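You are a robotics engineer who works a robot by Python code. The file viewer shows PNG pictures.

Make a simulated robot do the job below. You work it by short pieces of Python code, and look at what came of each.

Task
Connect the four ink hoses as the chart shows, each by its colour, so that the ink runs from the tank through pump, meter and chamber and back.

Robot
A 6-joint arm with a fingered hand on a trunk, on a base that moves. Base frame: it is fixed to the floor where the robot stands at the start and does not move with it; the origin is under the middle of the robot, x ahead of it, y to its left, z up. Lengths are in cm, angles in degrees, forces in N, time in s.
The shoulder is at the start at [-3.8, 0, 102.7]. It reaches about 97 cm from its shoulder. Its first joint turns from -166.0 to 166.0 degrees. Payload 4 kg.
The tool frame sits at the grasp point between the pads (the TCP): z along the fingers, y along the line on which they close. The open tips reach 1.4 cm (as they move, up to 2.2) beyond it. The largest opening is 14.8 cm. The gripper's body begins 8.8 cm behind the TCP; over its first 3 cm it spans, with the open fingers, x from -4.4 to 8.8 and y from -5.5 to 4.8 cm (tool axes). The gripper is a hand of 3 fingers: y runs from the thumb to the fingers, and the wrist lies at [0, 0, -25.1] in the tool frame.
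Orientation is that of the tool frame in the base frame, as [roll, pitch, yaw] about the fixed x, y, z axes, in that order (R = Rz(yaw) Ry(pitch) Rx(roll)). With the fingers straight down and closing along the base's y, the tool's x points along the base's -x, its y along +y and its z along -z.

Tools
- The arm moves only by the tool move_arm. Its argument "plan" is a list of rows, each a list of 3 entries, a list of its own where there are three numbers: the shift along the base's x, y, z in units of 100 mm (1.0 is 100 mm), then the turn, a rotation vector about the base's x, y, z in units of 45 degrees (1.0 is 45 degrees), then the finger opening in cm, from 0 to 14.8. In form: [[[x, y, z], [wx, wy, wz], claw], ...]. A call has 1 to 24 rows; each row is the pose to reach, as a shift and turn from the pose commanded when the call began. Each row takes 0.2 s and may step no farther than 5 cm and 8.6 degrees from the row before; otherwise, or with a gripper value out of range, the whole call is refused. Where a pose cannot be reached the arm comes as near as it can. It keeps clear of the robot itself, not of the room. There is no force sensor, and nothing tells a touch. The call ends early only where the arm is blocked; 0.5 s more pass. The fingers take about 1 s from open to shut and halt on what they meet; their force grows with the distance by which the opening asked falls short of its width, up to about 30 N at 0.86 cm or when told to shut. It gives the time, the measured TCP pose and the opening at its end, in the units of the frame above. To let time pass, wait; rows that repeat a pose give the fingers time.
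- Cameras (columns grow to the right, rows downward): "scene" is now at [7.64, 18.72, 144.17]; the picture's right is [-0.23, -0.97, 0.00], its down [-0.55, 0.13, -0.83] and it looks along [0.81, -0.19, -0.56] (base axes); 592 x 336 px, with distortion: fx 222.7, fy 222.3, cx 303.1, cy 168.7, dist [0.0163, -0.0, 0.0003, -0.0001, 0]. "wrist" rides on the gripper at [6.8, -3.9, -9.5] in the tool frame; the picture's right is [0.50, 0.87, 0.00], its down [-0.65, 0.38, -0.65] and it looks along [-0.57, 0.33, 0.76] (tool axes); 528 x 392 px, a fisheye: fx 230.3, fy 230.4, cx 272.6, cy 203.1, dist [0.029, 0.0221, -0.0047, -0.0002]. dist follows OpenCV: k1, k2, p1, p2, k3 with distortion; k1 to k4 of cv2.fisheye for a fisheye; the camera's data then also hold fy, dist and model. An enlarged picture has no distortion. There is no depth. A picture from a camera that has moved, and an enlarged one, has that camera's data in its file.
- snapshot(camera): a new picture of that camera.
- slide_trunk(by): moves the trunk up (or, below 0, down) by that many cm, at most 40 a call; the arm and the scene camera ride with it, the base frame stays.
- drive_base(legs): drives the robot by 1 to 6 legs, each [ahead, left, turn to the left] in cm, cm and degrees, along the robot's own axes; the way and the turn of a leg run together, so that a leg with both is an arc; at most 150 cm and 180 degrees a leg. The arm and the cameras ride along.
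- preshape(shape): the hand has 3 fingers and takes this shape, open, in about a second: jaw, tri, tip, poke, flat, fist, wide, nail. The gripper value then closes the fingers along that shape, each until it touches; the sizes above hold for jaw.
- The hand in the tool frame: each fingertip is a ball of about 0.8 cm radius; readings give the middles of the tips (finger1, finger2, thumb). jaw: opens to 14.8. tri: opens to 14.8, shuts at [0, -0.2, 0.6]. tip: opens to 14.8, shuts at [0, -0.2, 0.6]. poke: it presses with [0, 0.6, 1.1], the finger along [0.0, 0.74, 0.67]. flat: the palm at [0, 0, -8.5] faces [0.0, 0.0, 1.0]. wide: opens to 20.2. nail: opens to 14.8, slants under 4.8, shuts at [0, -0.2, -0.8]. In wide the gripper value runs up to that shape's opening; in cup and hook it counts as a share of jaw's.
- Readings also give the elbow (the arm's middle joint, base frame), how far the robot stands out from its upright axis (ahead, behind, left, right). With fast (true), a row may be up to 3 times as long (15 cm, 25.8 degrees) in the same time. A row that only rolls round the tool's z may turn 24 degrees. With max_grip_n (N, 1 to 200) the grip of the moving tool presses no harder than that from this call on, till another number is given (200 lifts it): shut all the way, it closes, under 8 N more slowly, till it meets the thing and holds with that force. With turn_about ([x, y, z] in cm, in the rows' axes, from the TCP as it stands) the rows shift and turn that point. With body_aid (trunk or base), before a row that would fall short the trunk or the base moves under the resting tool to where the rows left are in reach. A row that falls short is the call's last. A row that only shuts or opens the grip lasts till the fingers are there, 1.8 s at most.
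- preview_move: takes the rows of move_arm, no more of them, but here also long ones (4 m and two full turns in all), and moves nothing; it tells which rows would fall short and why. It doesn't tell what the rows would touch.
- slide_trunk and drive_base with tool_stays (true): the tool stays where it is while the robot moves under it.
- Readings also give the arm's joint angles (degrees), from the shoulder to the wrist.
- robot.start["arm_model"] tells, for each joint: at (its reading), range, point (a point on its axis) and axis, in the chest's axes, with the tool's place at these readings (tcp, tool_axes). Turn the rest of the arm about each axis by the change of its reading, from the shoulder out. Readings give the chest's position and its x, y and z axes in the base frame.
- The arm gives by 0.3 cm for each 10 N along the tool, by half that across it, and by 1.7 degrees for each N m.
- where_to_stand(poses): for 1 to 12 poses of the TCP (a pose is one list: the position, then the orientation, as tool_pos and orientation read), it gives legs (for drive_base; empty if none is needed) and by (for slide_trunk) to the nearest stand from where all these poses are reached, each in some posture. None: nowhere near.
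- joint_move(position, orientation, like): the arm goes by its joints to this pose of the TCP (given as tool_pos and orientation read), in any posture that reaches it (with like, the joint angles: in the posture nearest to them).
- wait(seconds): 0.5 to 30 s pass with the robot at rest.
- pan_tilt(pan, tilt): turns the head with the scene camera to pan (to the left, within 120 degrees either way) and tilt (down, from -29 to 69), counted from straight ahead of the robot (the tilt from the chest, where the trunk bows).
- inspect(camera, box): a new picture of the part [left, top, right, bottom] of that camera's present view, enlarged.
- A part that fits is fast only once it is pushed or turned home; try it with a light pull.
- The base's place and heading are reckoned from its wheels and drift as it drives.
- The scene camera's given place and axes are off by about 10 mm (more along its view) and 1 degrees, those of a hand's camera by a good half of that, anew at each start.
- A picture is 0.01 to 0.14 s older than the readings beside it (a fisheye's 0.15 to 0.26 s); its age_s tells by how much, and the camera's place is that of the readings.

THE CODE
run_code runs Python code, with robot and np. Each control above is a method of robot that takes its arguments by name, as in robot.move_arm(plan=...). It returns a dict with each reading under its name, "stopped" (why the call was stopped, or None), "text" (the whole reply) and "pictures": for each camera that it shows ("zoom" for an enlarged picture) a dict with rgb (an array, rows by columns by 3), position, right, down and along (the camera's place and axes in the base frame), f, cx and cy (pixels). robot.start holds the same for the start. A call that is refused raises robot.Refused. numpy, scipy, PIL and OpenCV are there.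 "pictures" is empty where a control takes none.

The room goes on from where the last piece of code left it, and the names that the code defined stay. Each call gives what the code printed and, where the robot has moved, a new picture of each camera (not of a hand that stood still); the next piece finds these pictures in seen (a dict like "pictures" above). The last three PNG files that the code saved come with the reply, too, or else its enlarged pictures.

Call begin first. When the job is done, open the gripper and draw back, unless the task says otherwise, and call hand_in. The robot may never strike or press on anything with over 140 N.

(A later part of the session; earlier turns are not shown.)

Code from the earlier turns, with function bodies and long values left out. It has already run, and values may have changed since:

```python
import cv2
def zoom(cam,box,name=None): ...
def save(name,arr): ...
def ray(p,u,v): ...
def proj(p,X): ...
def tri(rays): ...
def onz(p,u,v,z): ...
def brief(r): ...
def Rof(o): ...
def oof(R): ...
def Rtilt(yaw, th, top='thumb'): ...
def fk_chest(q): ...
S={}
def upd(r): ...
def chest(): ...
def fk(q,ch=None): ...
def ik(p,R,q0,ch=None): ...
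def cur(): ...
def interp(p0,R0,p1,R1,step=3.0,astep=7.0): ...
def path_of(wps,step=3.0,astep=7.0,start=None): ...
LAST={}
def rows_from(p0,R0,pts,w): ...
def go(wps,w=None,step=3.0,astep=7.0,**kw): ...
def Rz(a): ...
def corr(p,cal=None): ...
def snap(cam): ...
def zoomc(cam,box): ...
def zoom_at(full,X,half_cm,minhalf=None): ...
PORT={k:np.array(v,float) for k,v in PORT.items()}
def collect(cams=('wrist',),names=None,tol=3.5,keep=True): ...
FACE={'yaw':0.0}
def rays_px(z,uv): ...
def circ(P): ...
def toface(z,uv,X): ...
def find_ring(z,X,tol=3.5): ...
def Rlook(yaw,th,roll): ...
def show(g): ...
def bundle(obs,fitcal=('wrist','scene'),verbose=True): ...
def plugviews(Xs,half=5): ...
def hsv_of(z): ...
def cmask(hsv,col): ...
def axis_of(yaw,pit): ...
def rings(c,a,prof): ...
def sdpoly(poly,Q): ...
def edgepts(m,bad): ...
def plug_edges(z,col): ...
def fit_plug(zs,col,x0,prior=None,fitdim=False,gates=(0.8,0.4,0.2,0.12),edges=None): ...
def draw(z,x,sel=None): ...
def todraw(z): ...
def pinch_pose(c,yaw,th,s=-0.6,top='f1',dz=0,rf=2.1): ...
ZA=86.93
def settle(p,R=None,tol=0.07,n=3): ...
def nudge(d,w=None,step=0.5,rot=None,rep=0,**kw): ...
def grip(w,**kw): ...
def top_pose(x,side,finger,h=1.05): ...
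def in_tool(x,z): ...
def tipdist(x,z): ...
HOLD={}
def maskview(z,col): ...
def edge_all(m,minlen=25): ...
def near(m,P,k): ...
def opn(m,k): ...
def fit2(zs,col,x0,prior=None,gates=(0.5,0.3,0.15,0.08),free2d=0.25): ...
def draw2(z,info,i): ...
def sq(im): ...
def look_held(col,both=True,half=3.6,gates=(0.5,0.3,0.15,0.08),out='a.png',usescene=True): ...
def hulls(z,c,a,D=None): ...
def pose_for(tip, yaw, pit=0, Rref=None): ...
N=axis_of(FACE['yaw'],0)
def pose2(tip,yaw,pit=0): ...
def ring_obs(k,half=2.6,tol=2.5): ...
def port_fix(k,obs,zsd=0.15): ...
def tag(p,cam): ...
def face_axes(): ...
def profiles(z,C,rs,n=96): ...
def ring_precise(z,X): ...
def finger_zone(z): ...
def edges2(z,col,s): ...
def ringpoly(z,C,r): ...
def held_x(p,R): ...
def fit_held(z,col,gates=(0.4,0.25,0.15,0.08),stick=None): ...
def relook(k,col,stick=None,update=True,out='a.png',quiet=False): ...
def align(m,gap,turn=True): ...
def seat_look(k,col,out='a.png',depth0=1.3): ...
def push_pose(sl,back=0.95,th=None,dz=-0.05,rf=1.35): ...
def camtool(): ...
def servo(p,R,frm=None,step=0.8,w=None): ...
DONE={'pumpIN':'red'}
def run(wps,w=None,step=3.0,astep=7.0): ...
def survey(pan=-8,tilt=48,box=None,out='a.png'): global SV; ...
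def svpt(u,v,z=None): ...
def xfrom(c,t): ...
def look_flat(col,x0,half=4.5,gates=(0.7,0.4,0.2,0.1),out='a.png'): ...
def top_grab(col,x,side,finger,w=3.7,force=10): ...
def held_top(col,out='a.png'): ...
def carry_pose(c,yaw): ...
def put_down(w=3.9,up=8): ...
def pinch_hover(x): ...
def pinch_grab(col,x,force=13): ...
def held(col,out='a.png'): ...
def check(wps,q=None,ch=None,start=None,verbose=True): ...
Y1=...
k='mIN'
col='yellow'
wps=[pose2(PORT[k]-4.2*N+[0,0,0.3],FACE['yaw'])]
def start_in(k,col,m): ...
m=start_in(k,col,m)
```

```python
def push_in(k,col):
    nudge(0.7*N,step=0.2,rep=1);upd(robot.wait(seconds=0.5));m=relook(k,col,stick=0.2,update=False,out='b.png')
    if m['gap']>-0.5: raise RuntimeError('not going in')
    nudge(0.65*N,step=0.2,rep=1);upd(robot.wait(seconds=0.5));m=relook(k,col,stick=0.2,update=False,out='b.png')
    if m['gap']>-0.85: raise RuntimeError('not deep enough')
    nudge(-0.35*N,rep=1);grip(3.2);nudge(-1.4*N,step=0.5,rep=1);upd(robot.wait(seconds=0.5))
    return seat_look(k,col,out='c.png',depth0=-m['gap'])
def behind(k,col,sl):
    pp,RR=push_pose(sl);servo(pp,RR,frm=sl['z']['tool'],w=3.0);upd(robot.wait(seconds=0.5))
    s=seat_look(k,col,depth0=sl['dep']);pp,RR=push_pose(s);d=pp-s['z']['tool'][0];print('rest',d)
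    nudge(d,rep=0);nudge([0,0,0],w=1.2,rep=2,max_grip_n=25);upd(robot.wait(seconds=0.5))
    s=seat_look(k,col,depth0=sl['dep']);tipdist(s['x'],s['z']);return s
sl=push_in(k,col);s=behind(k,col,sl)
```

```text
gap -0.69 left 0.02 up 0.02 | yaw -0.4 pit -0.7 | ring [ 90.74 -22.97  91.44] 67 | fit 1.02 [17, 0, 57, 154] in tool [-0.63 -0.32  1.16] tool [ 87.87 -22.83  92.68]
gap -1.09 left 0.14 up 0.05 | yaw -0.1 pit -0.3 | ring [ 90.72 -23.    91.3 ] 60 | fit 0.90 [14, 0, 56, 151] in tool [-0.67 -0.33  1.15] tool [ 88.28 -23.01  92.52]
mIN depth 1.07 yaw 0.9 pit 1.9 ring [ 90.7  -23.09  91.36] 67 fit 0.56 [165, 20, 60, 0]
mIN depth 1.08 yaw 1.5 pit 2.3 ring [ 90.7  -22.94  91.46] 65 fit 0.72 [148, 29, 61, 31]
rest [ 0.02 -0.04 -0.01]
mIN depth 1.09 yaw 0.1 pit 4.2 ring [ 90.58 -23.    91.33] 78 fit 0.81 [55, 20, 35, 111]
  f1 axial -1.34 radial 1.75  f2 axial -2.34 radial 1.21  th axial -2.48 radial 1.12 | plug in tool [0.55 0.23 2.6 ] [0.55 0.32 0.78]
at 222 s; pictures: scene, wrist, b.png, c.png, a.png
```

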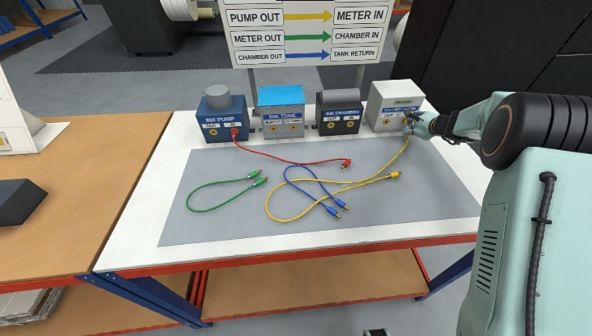

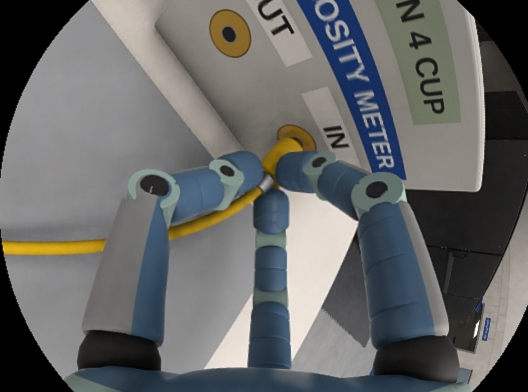

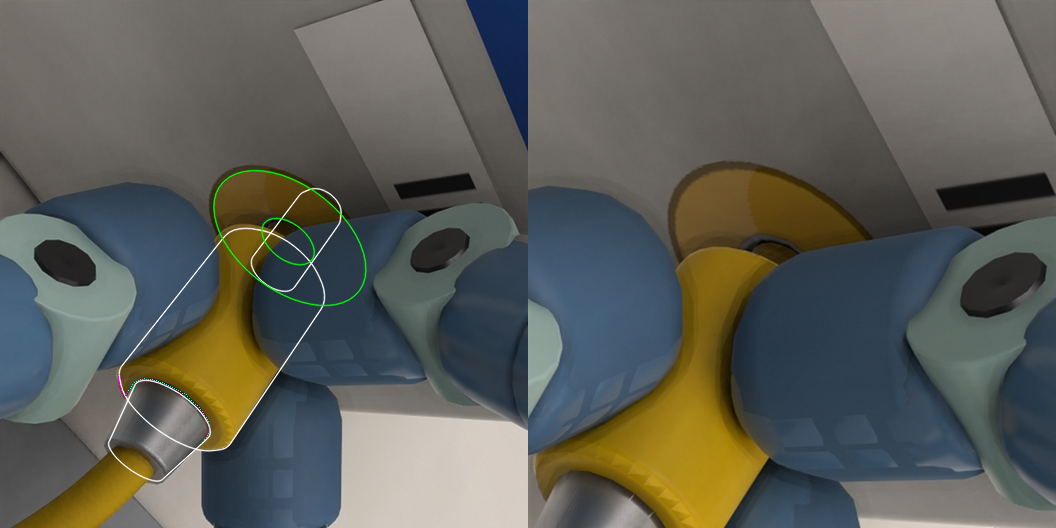

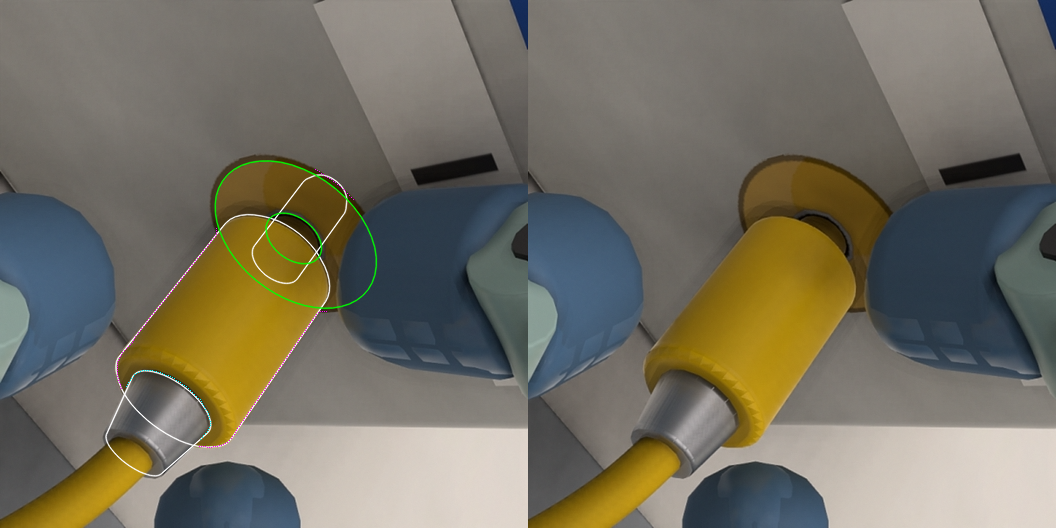

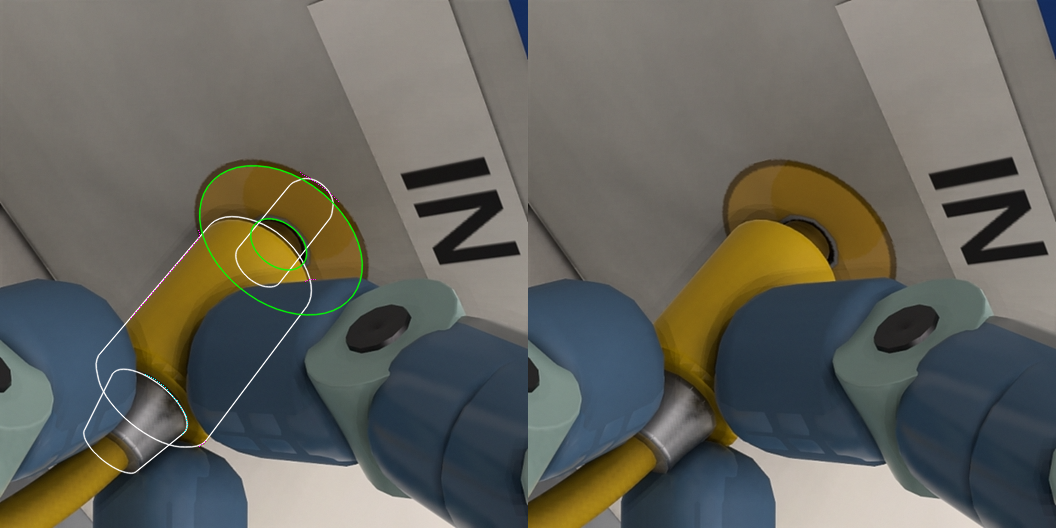

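```python
_cm=cmask
def cmask(hsv,col):
    if col=='ybody': return (hsv[...,0]>=21)&(hsv[...,0]<32)&(hsv[...,1]>170)&(hsv[...,2]>45)
    return _cm(hsv,col)
_sl=seat_look
def seat_look(k,col,out='a.png',depth0=1.3): return _sl(k,'ybody' if col=='yellow' else col,out,depth0)
_e2=edges2
def edges2(z,col,s):
    if col!='ybody': return _e2(z,col,s)
    hsv=hsv_of(z);b=opn(cmask(hsv,col),3);fi=opn(cmask(hsv,'finger'),5)&finger_zone(z)
    P=edge_all(b)[::2];nf=near(fi,P,int(max(5,2*round(0.11*s)+1)));P=P.astype(float);E=np.zeros((0,2))
    return dict(b=P[~nf],bo=P[nf],g=E,go=E)
def home(k,col,s):
    t0=s['z']['tool'][0].copy();tot=0;dep=s['dep']
    for d in (1.2,0.5,0.3,0.3):
        nudge(d*N,step=0.2,rep=1);upd(robot.wait(seconds=0.5));tot+=d
        s3=seat_look(k,col,out='b.png',depth0=min(dep+0.25,1.55));dep=s3['dep']
        print('  cmd',tot,'moved',s3['z']['tool'][0]-t0,S['width'])
        if dep>1.5: break
    nudge(0.2*N,step=0.2,rep=1)
    nudge(-1.3*N,step=0.4);grip(3.6,max_grip_n=12);nudge(-0.7*N+[0,0,0.7],rep=1);upd(robot.wait(seconds=0.5))
    return seat_look(k,col,depth0=dep)
s=seat_look(k,col,depth0=1.1);sl=home(k,col,s)
```

```text
mIN depth 1.05 yaw -1.4 pit 2.7 ring [ 90.57 -23.    91.34] 78 fit 0.51 [114, 0, 34, 99]
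mIN depth 1.20 yaw -1.0 pit 3.3 ring [ 90.74 -22.94  91.34] 72 fit 0.59 [100, 0, 25, 115]
  cmd 1.2 moved [ 0.71 -0.04  0.01] 1.29
mIN depth 1.64 yaw 0.1 pit 1.9 ring [ 90.72 -23.04  91.33] 66 fit 0.55 [102, 0, 25, 114]
  cmd 1.7 moved [ 1.13 -0.21  0.06] 1.33
mIN depth 1.72 yaw 0.8 pit 2.9 ring [ 90.72 -22.95  91.42] 74 fit 0.80 [234, 0, 61, 0]
at 230 s; pictures: scene, wrist, b.png, a.png
```

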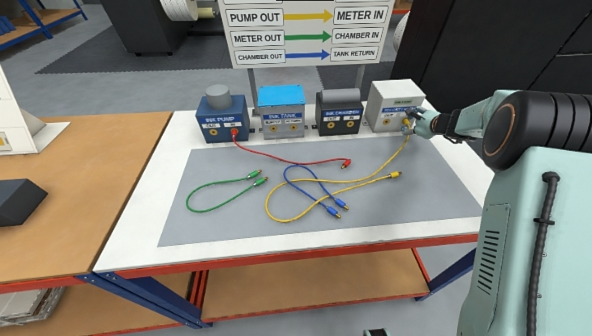

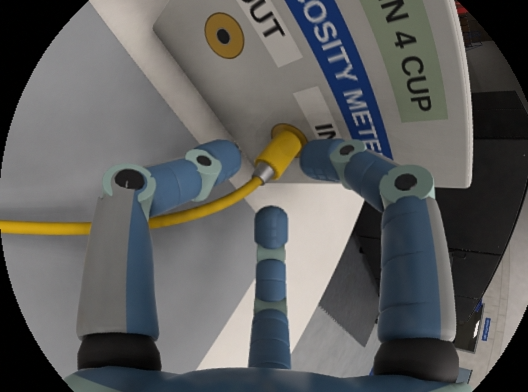

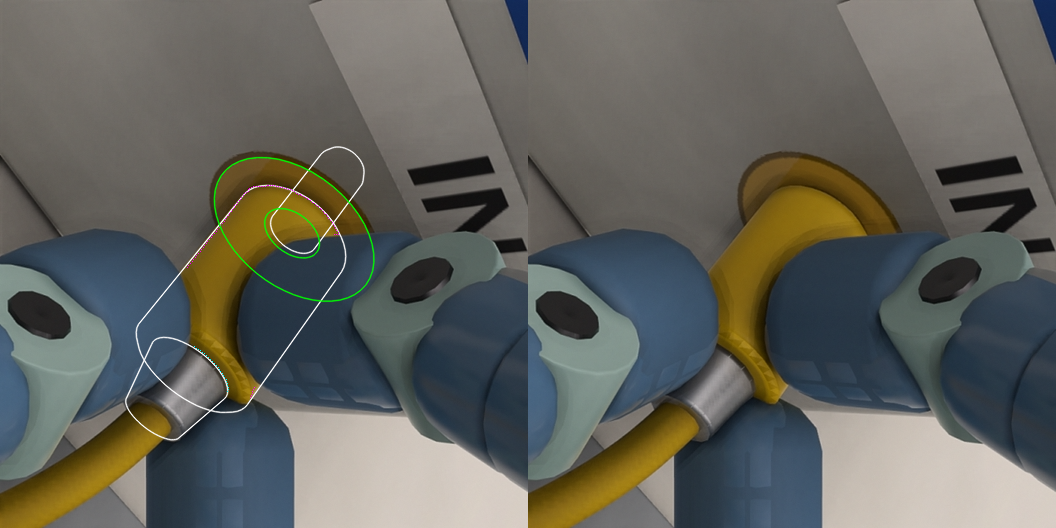

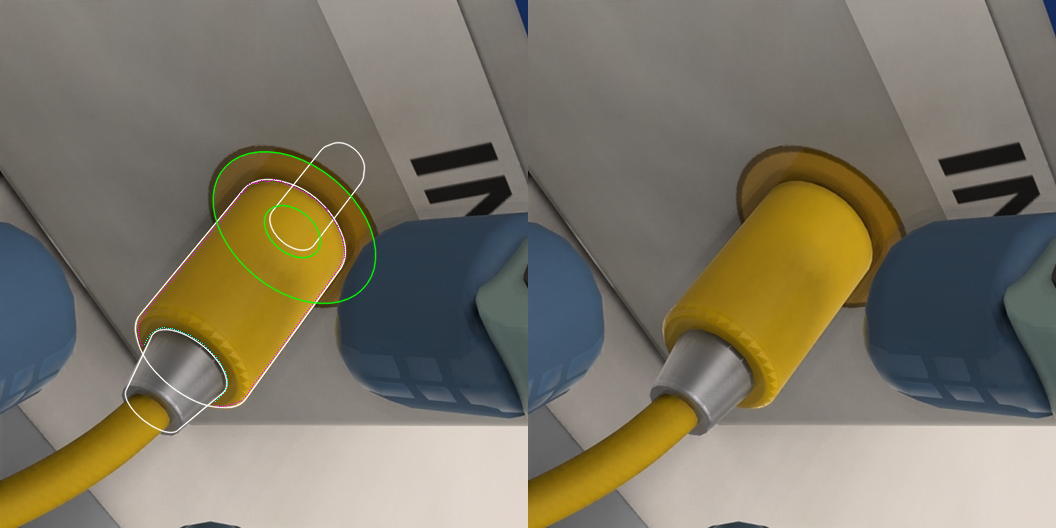

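```python
DONE['mIN']='yellow'
PARK=([58,-18,115],Rtilt(-20,10,'f1'))
p0,R0=cur()
run([(p0+[-3,0,5],R0),([74,-22,106],Rtilt(-5,25,'f1')),PARK],w=3.9)
def survey(pan=-8,tilt=48,out='a.png',pts=((72,38),(72,-2)),half=19):
    upd(robot.pan_tilt(pan=pan,tilt=tilt));upd(robot.wait(seconds=0.5))
    f=snap('scene');ims=[];global SV;SV=[]
    for x,y in pts:
        z=zoom_at(f,[x,y,86.5],half);SV.append(z);im=z['rgb'].copy()
        for gx in range(50,95,10):
            for gy in range(-40,80,10):
                u,v=proj(z,[gx,gy,86.5])[0];cv2.circle(im,(int(u),int(v)),1,(0,0,0),-1)
                if gx==60 and gy%20==0: cv2.putText(im,'%d,%d'%(gx,gy),(int(u)+2,int(v)+10),0,0.3,(0,0,0))
        ims.append(cv2.resize(im,None,fx=1.6,fy=1.6,interpolation=cv2.INTER_CUBIC))
    save(out,np.vstack(ims));return f
f=survey()
```

```text
check: maxerr 0.00  min|j5| 26 min elbow 71 dq [ 1.  4.  0.  5. 20.  9. 20.] j4 max 92 j6 max 45 end [37.  4.  0. 81. 10. 77. 42.]
at 235 s; pictures: scene, wrist, a.png
```

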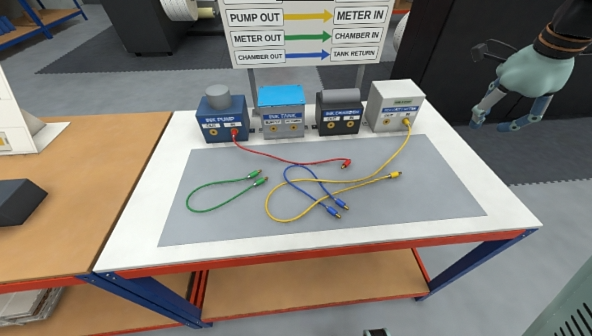

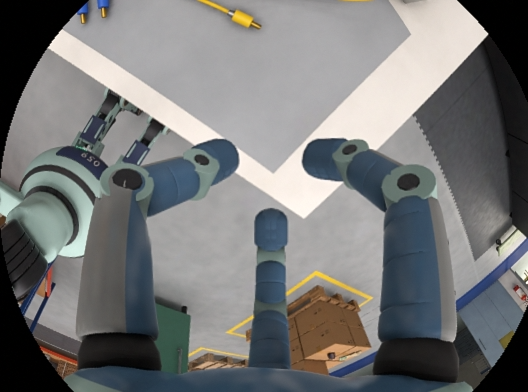

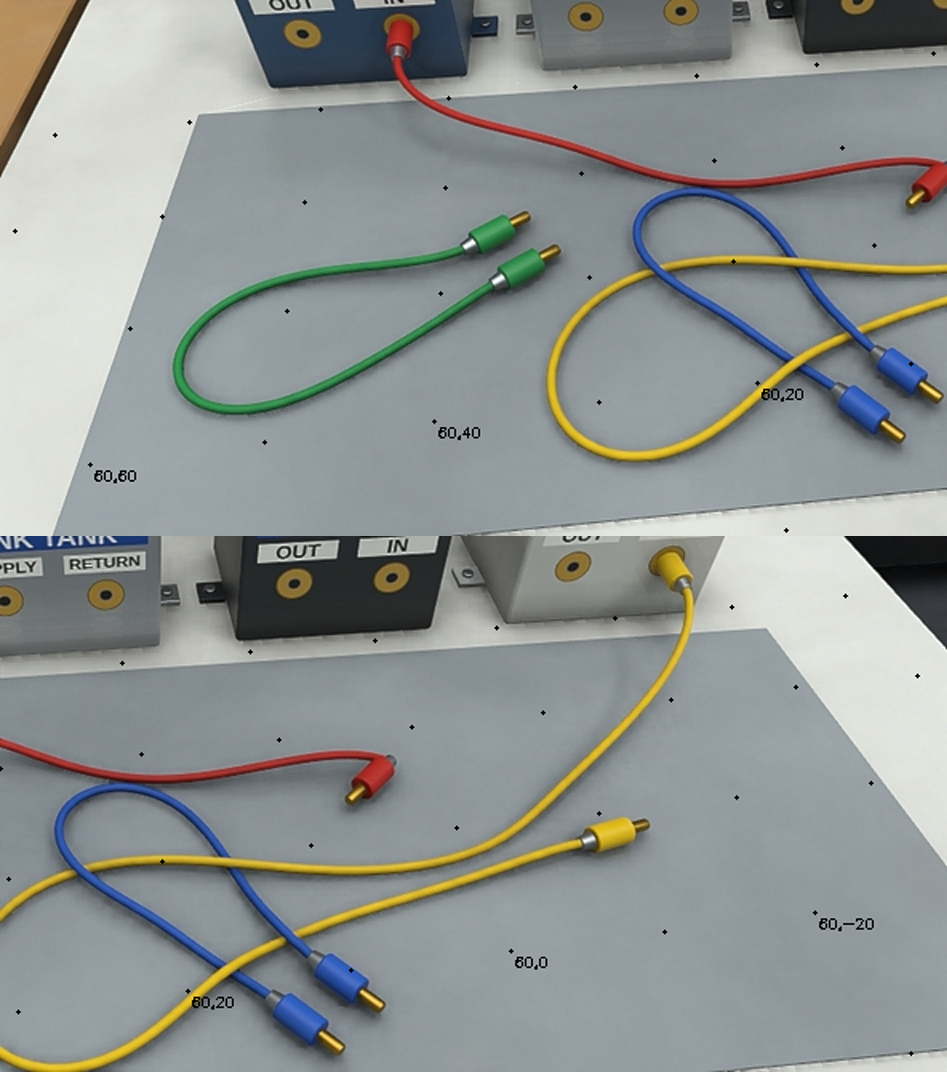

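```python
Y2=xfrom((613,833),(649,823));print(Y2)
pp,RR=top_pose(Y2,-1,'f1')
run([([60,-14,106],Rtilt(80,0,'f1')),(pp+[0,0,10],RR),(pp+[0,0,5],RR)],w=3.9);upd(robot.wait(seconds=0.5))
Y2=look_flat('yellow',Y2,out='b.png')
x=top_grab('yellow',Y2,-1,'f1')
```

```text
[ 67.82  -9.88  86.93 -79.73   0.  ]
check: maxerr 0.00  min|j5| 62 min elbow 79 dq [1. 1. 0. 2. 1. 3. 7.] j4 max 10 j6 max 151 end [  19.   26.    0.   83.    4.   62. -151.]
plug yellow [ 67.69  -9.65  86.94 -78.93   1.84] rms 0.43 [[156, 83, 0, 9]] score 35
target [68.13 -9.56 87.49] at [68.24 -9.67 87.69] [68.06, -9.76, 87.59]
{'stopped': None, 'time_s': 248.2, 'tool_pos': [68.07, -9.78, 90.5], 'orientation': [179.7, 0.3, -139.3], 'width': 2.1, 'fingertips': [[1.76, 0.91, 0.48], [-1.18, 0.7, 0.44], [0.0, -1.62, 0.47]], 'joint angles': [19.4, 26.9, 0.0, 84.4, 4.5, 58.8, -152.3]}
held [ 67.43  -9.44  89.67 -67.63   4.39] rms 0.56 [[75, 46, 0, 82]]
  f1 axial 0.08 radial 1.42  f2 axial -0.64 radial 1.53  th axial 1.92 radial 1.10 | plug in tool [0.43 0.53 0.81] [ 0.31 -0.95 -0.08]
at 248 s; pictures: scene, wrist, b.png, a.png
```

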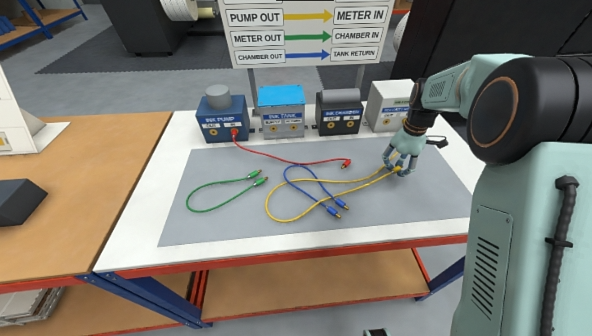

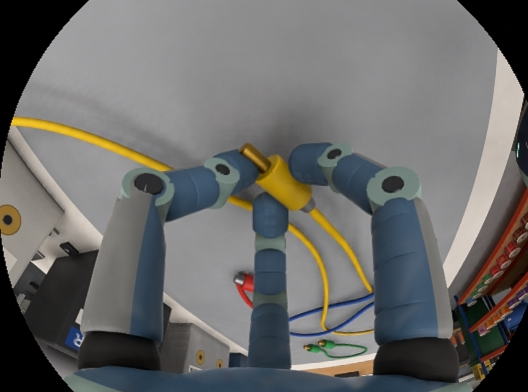

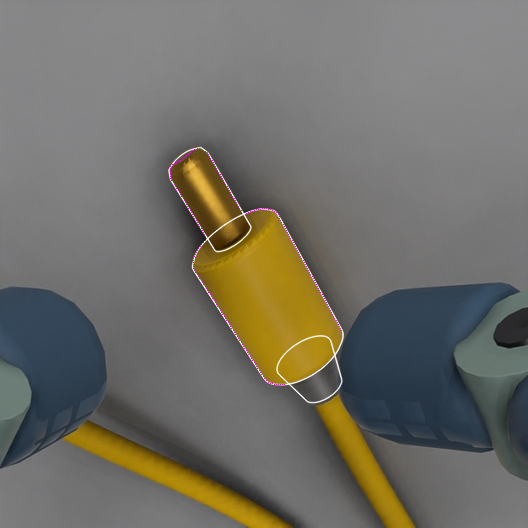

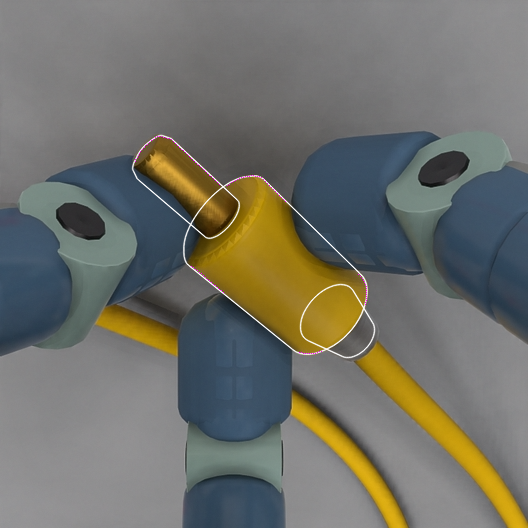

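```python
def drive(legs):
    r=upd(robot.drive_base(legs=legs));print('base',S['robot x, y, heading'],r['stopped'],S['tool_pos'],S['width']);return r
run([carry_pose([63,-5,100],-85),carry_pose([56,2,114],-130)],step=2,astep=6)
drive([[0,22,0]])
run([carry_pose([56,26,117],-195)],step=2,astep=6)
drive([[0,18,0]])
upd(robot.pan_tilt(pan=-8,tilt=55));upd(robot.wait(seconds=0.5))
save('a.png',cv2.resize(snap('scene')['rgb'],None,fx=2,fy=2,interpolation=cv2.INTER_CUBIC))
```

```text
check: maxerr 0.00  min|j5| 59 min elbow 84 dq [1. 3. 0. 2. 0. 3. 8.] j4 max 5 j6 max 152 end [ 11.  -4.   0.  90.   2.  84. -80.]
base [17.59, 30.09, -0.1] None [56.36, 23.18, 114.76] 2.24
check: maxerr 0.00  min|j5| 84 min elbow 86 dq [0. 0. 0. 0. 0. 0. 7.] j4 max 2 j6 max 80 end [  7.  -6.   0.  86.   1.  88. -10.]
base [17.71, 48.21, -0.2] None [55.32, 43.92, 117.82] 2.14
at 261 s; pictures: scene, wrist, a.png
```

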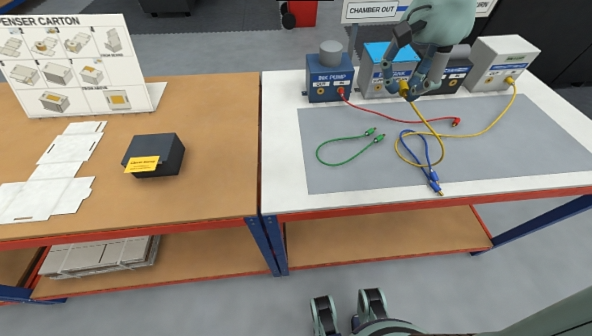

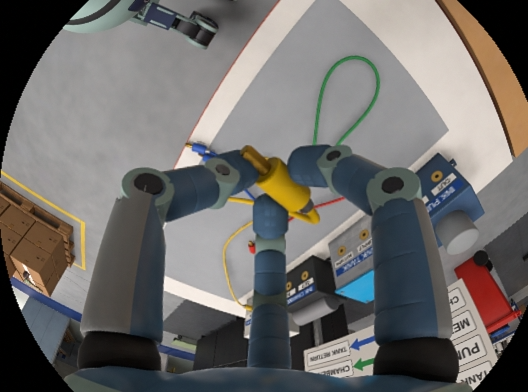

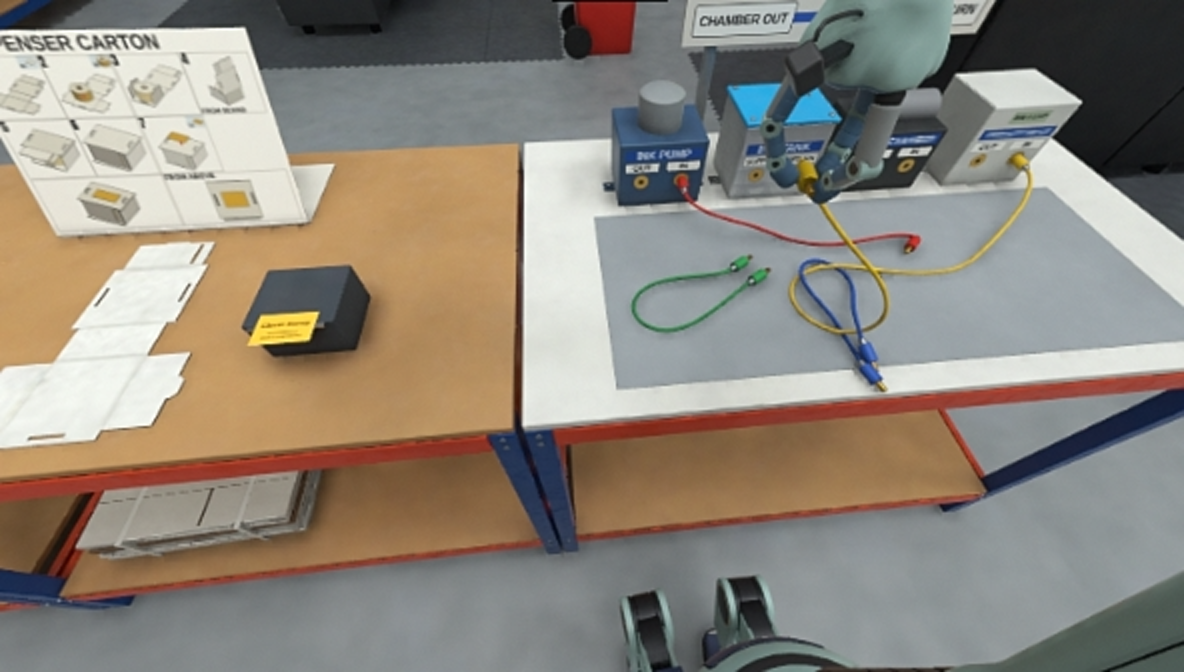

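```python
f=snap('scene');z=zoom_at(f,[62,22,92],17);w_=snap('wrist')
save('a.png',cv2.resize(z['rgb'],None,fx=2,fy=2,interpolation=cv2.INTER_CUBIC))
zw=zoomc('wrist',[160,100,340,280]);save('b.png',zw['rgb'])
for uv in [(872,372),(867,352),(884,388),(885,399)]: print(onz(f,uv[0]/2,uv[1]/2,ZA))
```

```text
[50.78 24.67 86.93]
[54.14 23.72 86.93]
[48.08 24.29 86.93]
[46.44 25.03 86.93]
at 261 s; pictures: a.png, b.png
```

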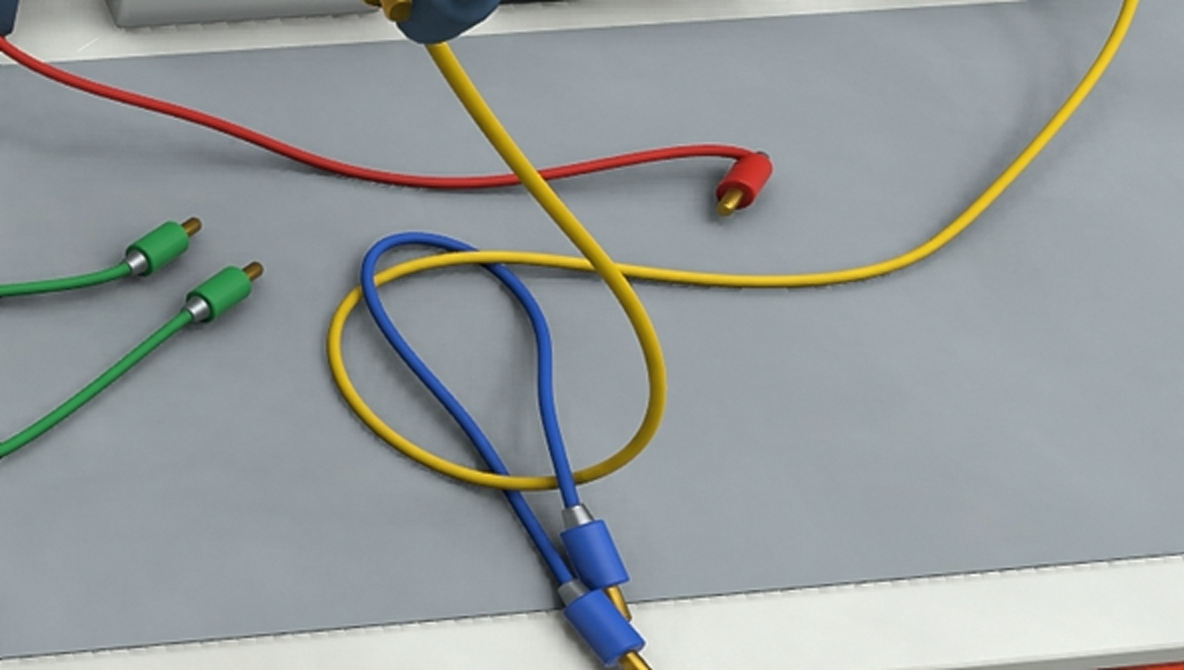

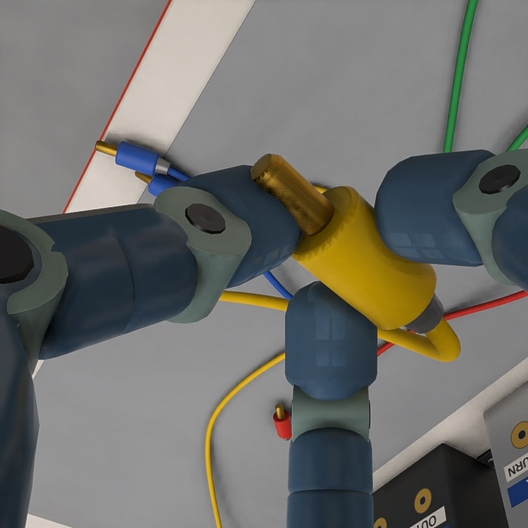

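```python
def peek(X,half=17,out='a.png'):
    f=snap('scene');z=zoom_at(f,X,half);save(out,cv2.resize(z['rgb'],None,fx=1.6,fy=1.6,interpolation=cv2.INTER_CUBIC));global SV;SV=[z,z];return z
run([carry_pose([62,30,117],-150)],step=2,astep=6)
drive([[0,-18,0]])
upd(robot.wait(seconds=0.5));peek([60,20,88],out='b.png')
run([carry_pose([64,2,110],-105)],step=2,astep=6)
upd(robot.wait(seconds=0.5));peek([60,16,88])
```

```text
check: maxerr 0.00  min|j5| 89 min elbow 63 dq [ 3.  3.  0.  4.  1.  1. 10.] j4 max 5 j6 max 73 end [ 25.  12.   0.  63.   5.  95. -73.]
base [17.64, 30.34, -0.0] None [62.0, 11.6, 117.73] 2.16
check: maxerr 0.00  min|j5| 89 min elbow 58 dq [1. 2. 0. 2. 0. 1. 8.] j4 max 6 j6 max 127 end [  34.   24.    0.   58.    6.   89. -127.]
at 269 s; pictures: scene, wrist, b.png, a.png
```

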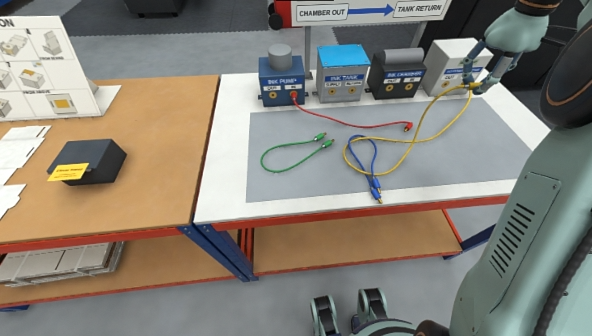

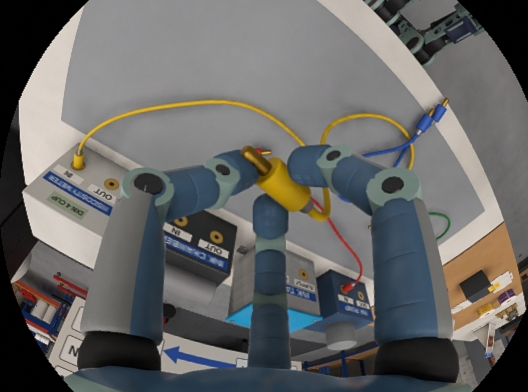

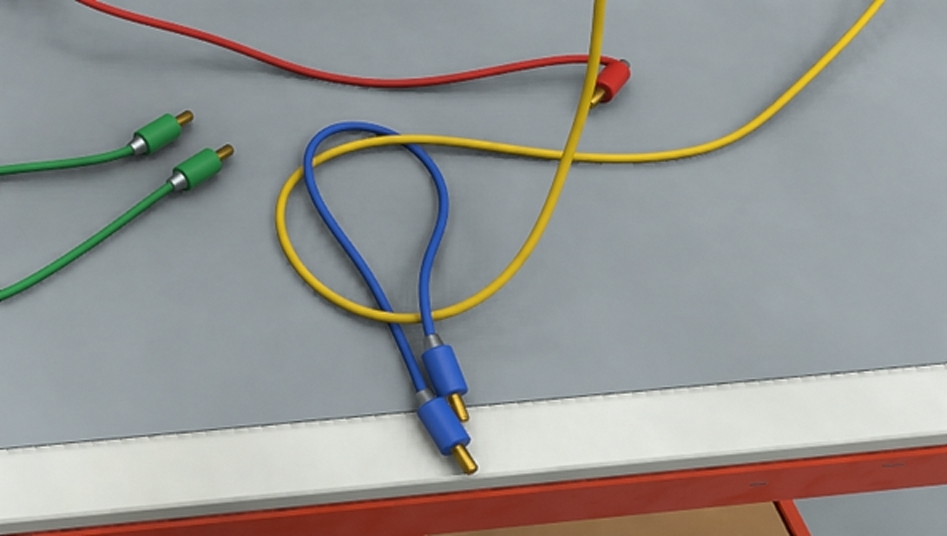

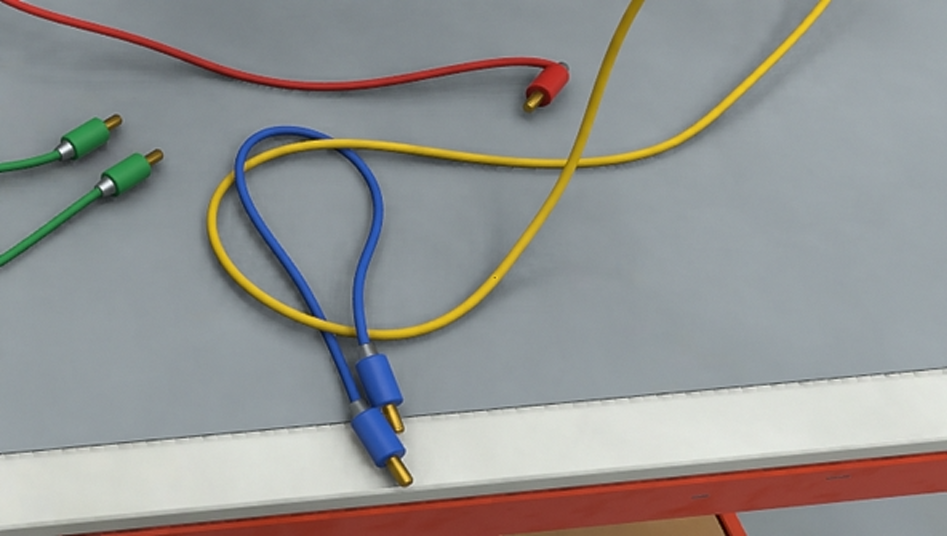

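```python
run([carry_pose([61,-10,100],-100),carry_pose([60,-16,91],-95)],step=2,astep=6)
upd(robot.wait(seconds=0.5));held_top('yellow','b.png');Y2=put_down(up=6);print(Y2)
upd(robot.wait(seconds=0.5));z=peek([58,12,87],half=19)
```

```text
check: maxerr 0.00  min|j5| 73 min elbow 55 dq [2. 3. 0. 2. 0. 2. 3.] j4 max 8 j6 max 152 end [  47.   44.    0.   55.    8.   73. -152.]
held [ 60.31 -15.9   90.98 -95.36   4.7 ] rms 0.37 [[74, 42, 0, 86]]
  f1 axial 0.23 radial 1.49  f2 axial -0.71 radial 1.43  th axial 1.99 radial 0.98 | plug in tool [0.29 0.55 0.85] [ 0.33 -0.94 -0.08]
[ 60.29 -15.99  86.93 -95.45   0.  ]
at 277 s; pictures: scene, wrist, b.png, a.png
```

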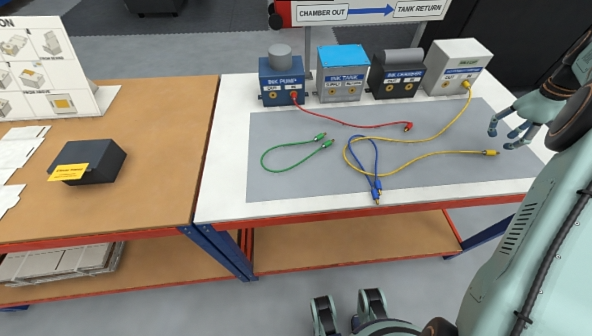

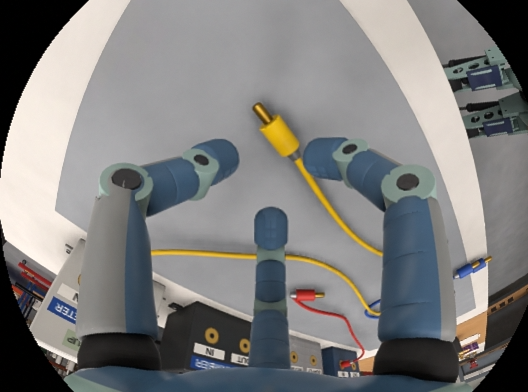

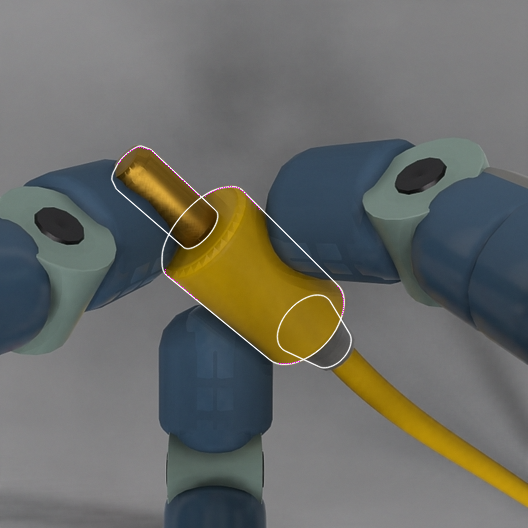

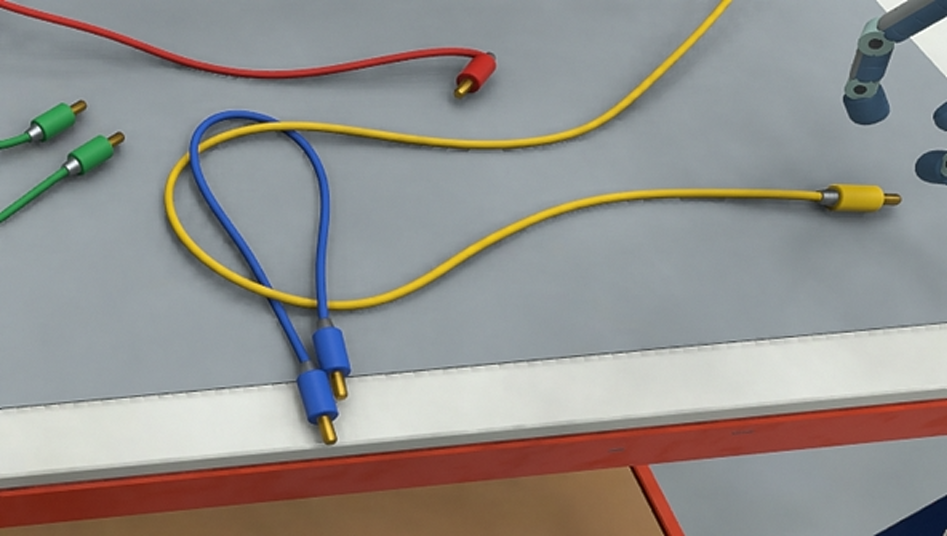

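```python
B2=xfrom((331,349),(341,399));B1=xfrom((317,396),(331,443));print(B1,B2)
RR=Rtilt(-85,0,'f1')
p0,R0=cur()
run([([58,0,102],Rtilt(100,0,'f1')),([54,15,102],Rtilt(0,0,'f1')),([49.5,25,99],RR),([49.5,25,94],RR)],w=5.5);upd(robot.wait(seconds=0.5))
B2=look_flat('blue',B2,out='b.png');B1=look_flat('blue',B1,out='c.png')
z=zoom_at(snap('wrist'),[53,24.5,87],8);save('a.png',z['rgb'])
```

```text
[ 50.45  25.28  86.93 176.12   0.  ] [ 53.46  23.37  86.93 170.45   0.  ]
check: maxerr 0.00  min|j5| 47 min elbow 53 dq [1. 4. 0. 6. 0. 4. 8.] j4 max 8 j6 max 153 end [  9.  -4.   0. 126.   2.  47. 134.]
plug blue [ 53.27  23.43  86.84 173.45  -0.86] rms 1.15 [[161, 62, 33, 0]] score 28
plug blue [ 50.75  25.03  86.89 175.15  -1.16] rms 1.12 [[70, 67, 36, 0]] score 30
at 286 s; pictures: scene, wrist, b.png, c.png, a.png
```

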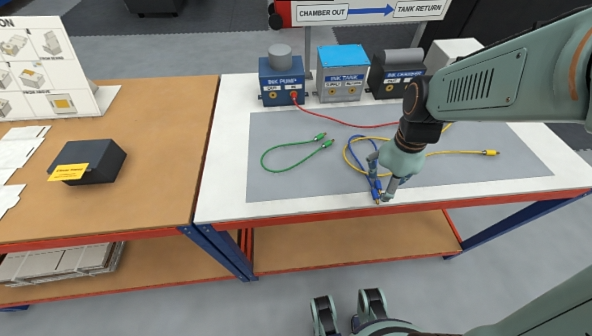

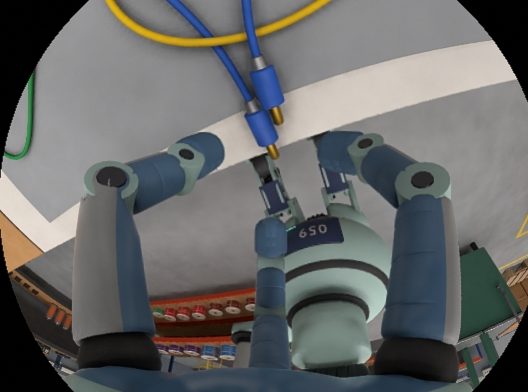

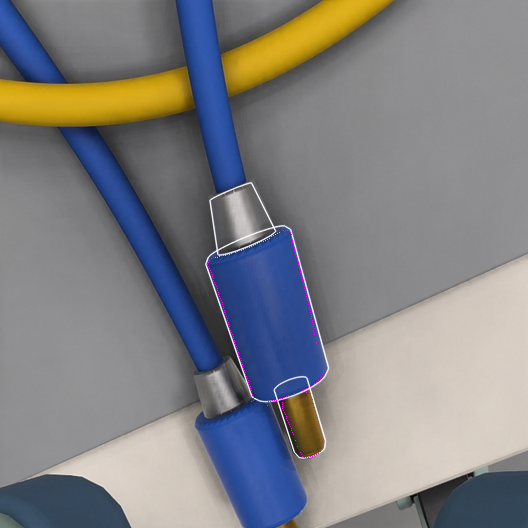

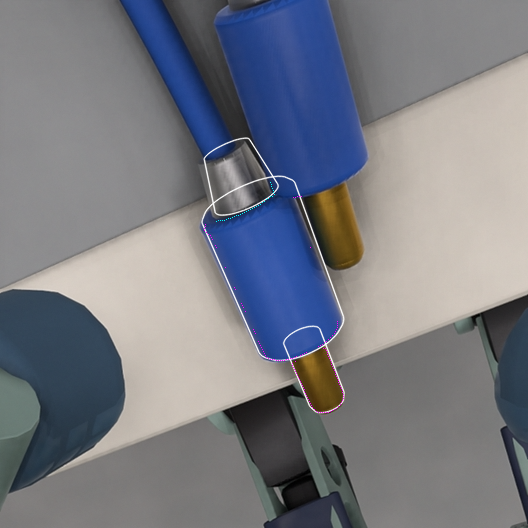

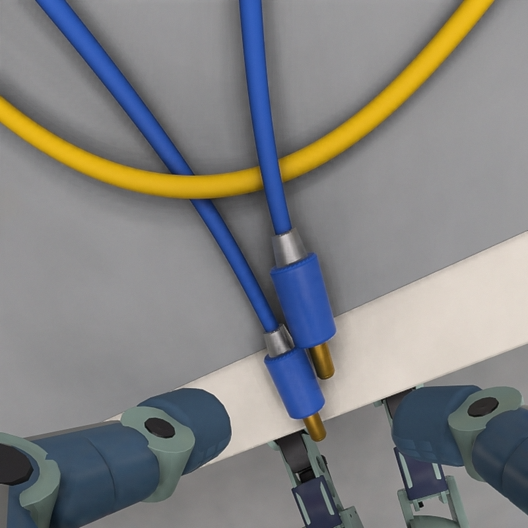

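```python
_cm2=cmask
def cmask(hsv,col):
    H,Sa,V=hsv[...,0],hsv[...,1],hsv[...,2]
    if col=='blue': return (H>=109)&(H<124)&(Sa>105)&(V>55)
    if col=='finger': return (H>92)&(H<109)&(Sa>60)&(Sa<=160)
    return _cm2(hsv,col)
B2=look_flat('blue',B2,out='b.png');B1=look_flat('blue',B1,out='c.png')
RR=Rtilt(-100,-12,'f1');tipf=np.array([4.8*0.866,2.4,0.6])
def pk(x,y,z=87.33): return np.array([x,y,z])-RR@tipf,RR
run([pk(48.6,22.9,92)],w=8);upd(robot.wait(seconds=0.5))
servo(*pk(48.6,22.9),step=1.0);upd(robot.wait(seconds=0.5))
p,R=camtool();print('tips',p+np.array(S['fingertips'])@R.T)
for d in ([0.1,2.1,0],[0.7,1.6,0],[0.8,1.0,0]): nudge(d,step=0.35)
upd(robot.wait(seconds=0.5));z=zoom_at(snap('wrist'),[52,25.5,87],7);save('a.png',z['rgb'])
```

```text
plug blue [ 53.29  23.42  86.91 173.02  -0.78] rms 0.78 [[174, 61, 30, 0]] score 30
plug blue [ 50.72  25.09  86.84 176.26  -0.67] rms 1.19 [[159, 64, 38, 0]] score 30
check: maxerr 0.00  min|j5| 48 min elbow 126 dq [1. 0. 0. 1. 6. 0. 0.] j4 max 20 j6 max 133 end [ 14.  -4.   0. 128.  20.  48. 132.]
tips [[48.34 22.88 87.17]
 [45.57 30.36 88.69]
 [53.82 28.96 88.72]]
at 294 s; pictures: scene, wrist, b.png, c.png, a.png
```

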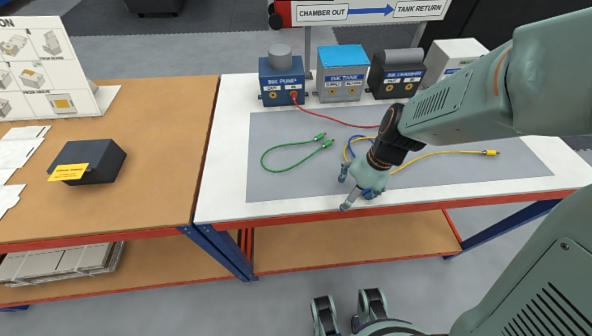

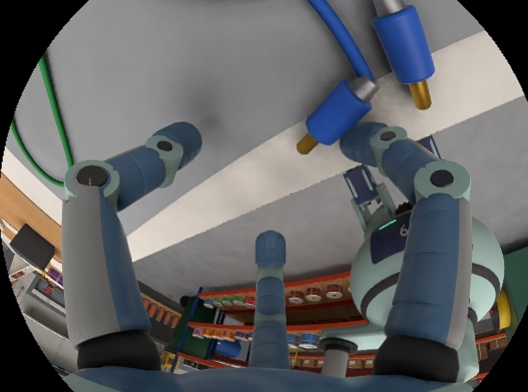

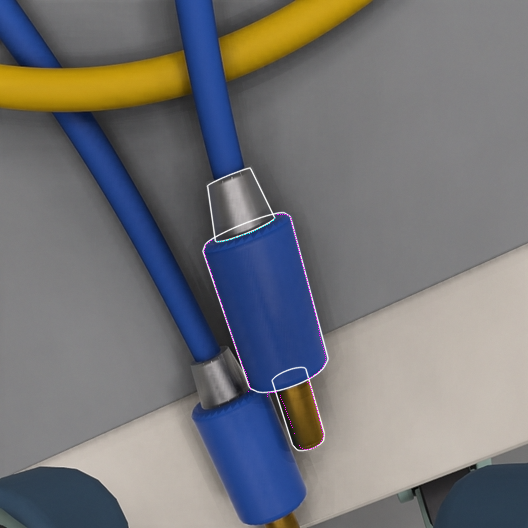

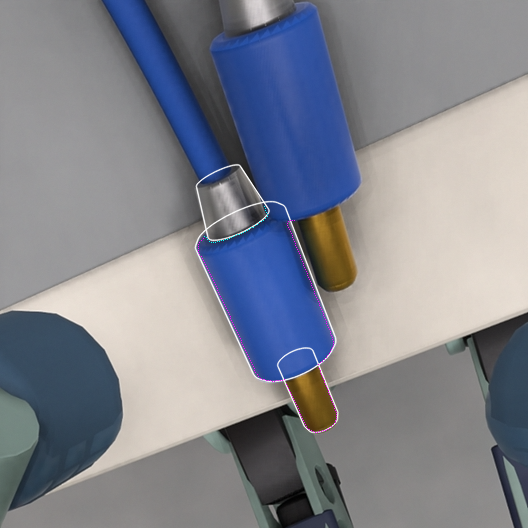

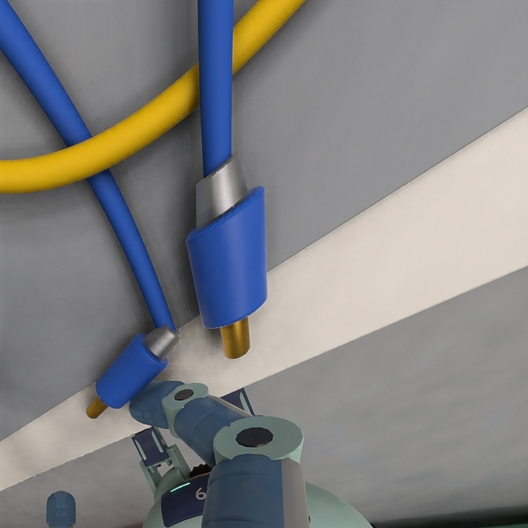

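```python
w_=snap('wrist');c=onz(w_,337,114,ZA);t=onz(w_,302,151,ZA);B1=np.r_[c,np.degrees(np.arctan2(t[1]-c[1],t[0]-c[0])),0];print(B1)
nudge([-0.5,-0.3,0]);nudge([0,0,5],step=1.5)
pp,RR=top_pose(B1,-1,'f1')
run([(pp+[0,0,5],RR)],w=3.9);upd(robot.wait(seconds=0.5))
B1=look_flat('blue',B1,out='b.png')
```

```text
[ 52.05  27.52  86.93 106.93   0.  ]
check: maxerr 0.00  min|j5| 46 min elbow 123 dq [0. 1. 0. 1. 1. 1. 7.] j4 max 18 j6 max 141 end [  5.  -0.   0. 124.   1.  46.  38.]
plug blue [ 51.72  27.38  86.86 111.28  -1.14] rms 0.97 [[137, 88, 12, 0]] score 35
at 300 s; pictures: scene, wrist, b.png
```

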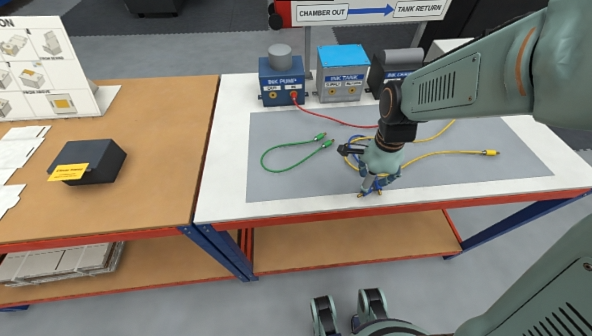

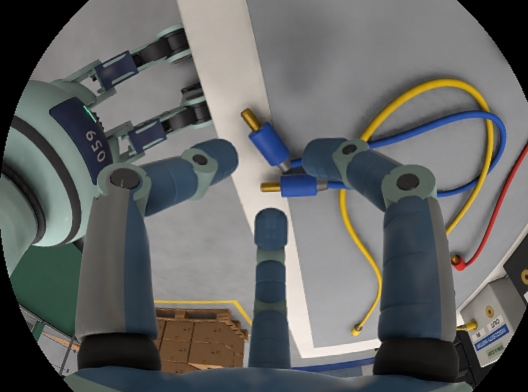

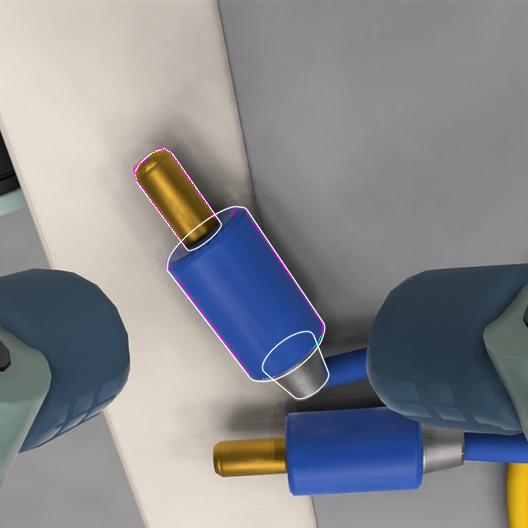

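```python
def top_grab(col,x,side,finger,w=3.7,force=10,shift=0.0,lift=3):
    pp,RR=top_pose(x,side,finger,h=0.95);pp=pp+shift*axis_of(x[3],0)
    servo(pp+[0,0,2.2],RR,frm=LAST['flat']['tool'],step=1.2,w=w)
    nudge([0,0,-2.2],step=0.7,rep=1);print('target',pp,'at',camtool()[0],S['tool_pos'])
    grip(0,max_grip_n=force);p,R=camtool();HOLD['c']=R.T@(x[:3]-p);HOLD['a']=R.T@axis_of(x[3],0)
    nudge([0,0,lift],step=0.8,rep=1);upd(robot.wait(seconds=0.5));brief(S)
    return held_top(col)
x=top_grab('blue',B1,-1,'f1',w=3.9,shift=0.6,lift=1.0)
```

```text
target [51.09 27.78 87.56] at [51.1  27.78 87.67] [50.9, 27.76, 87.67]
{'stopped': None, 'time_s': 306.5, 'tool_pos': [50.89, 27.79, 88.59], 'orientation': [179.9, -0.2, 50.9], 'width': 1.97, 'fingertips': [[1.84, 0.91, 0.64], [-1.09, 0.6, 0.51], [-0.01, -1.43, 0.37]], 'joint angles': [4.3, 2.9, 0.0, 127.7, 1.5, 38.5, 33.7]}
held [ 51.77  27.8   87.82 128.49 -10.55] rms 1.29 [[78, 64, 0, 123]]
  f1 axial 0.04 radial 1.42  f2 axial -0.31 radial 1.58  th axial 1.85 radial 1.29 | plug in tool [0.46 0.7  0.92] [ 0.21 -0.96  0.18]
at 307 s; pictures: scene, wrist, a.png
```

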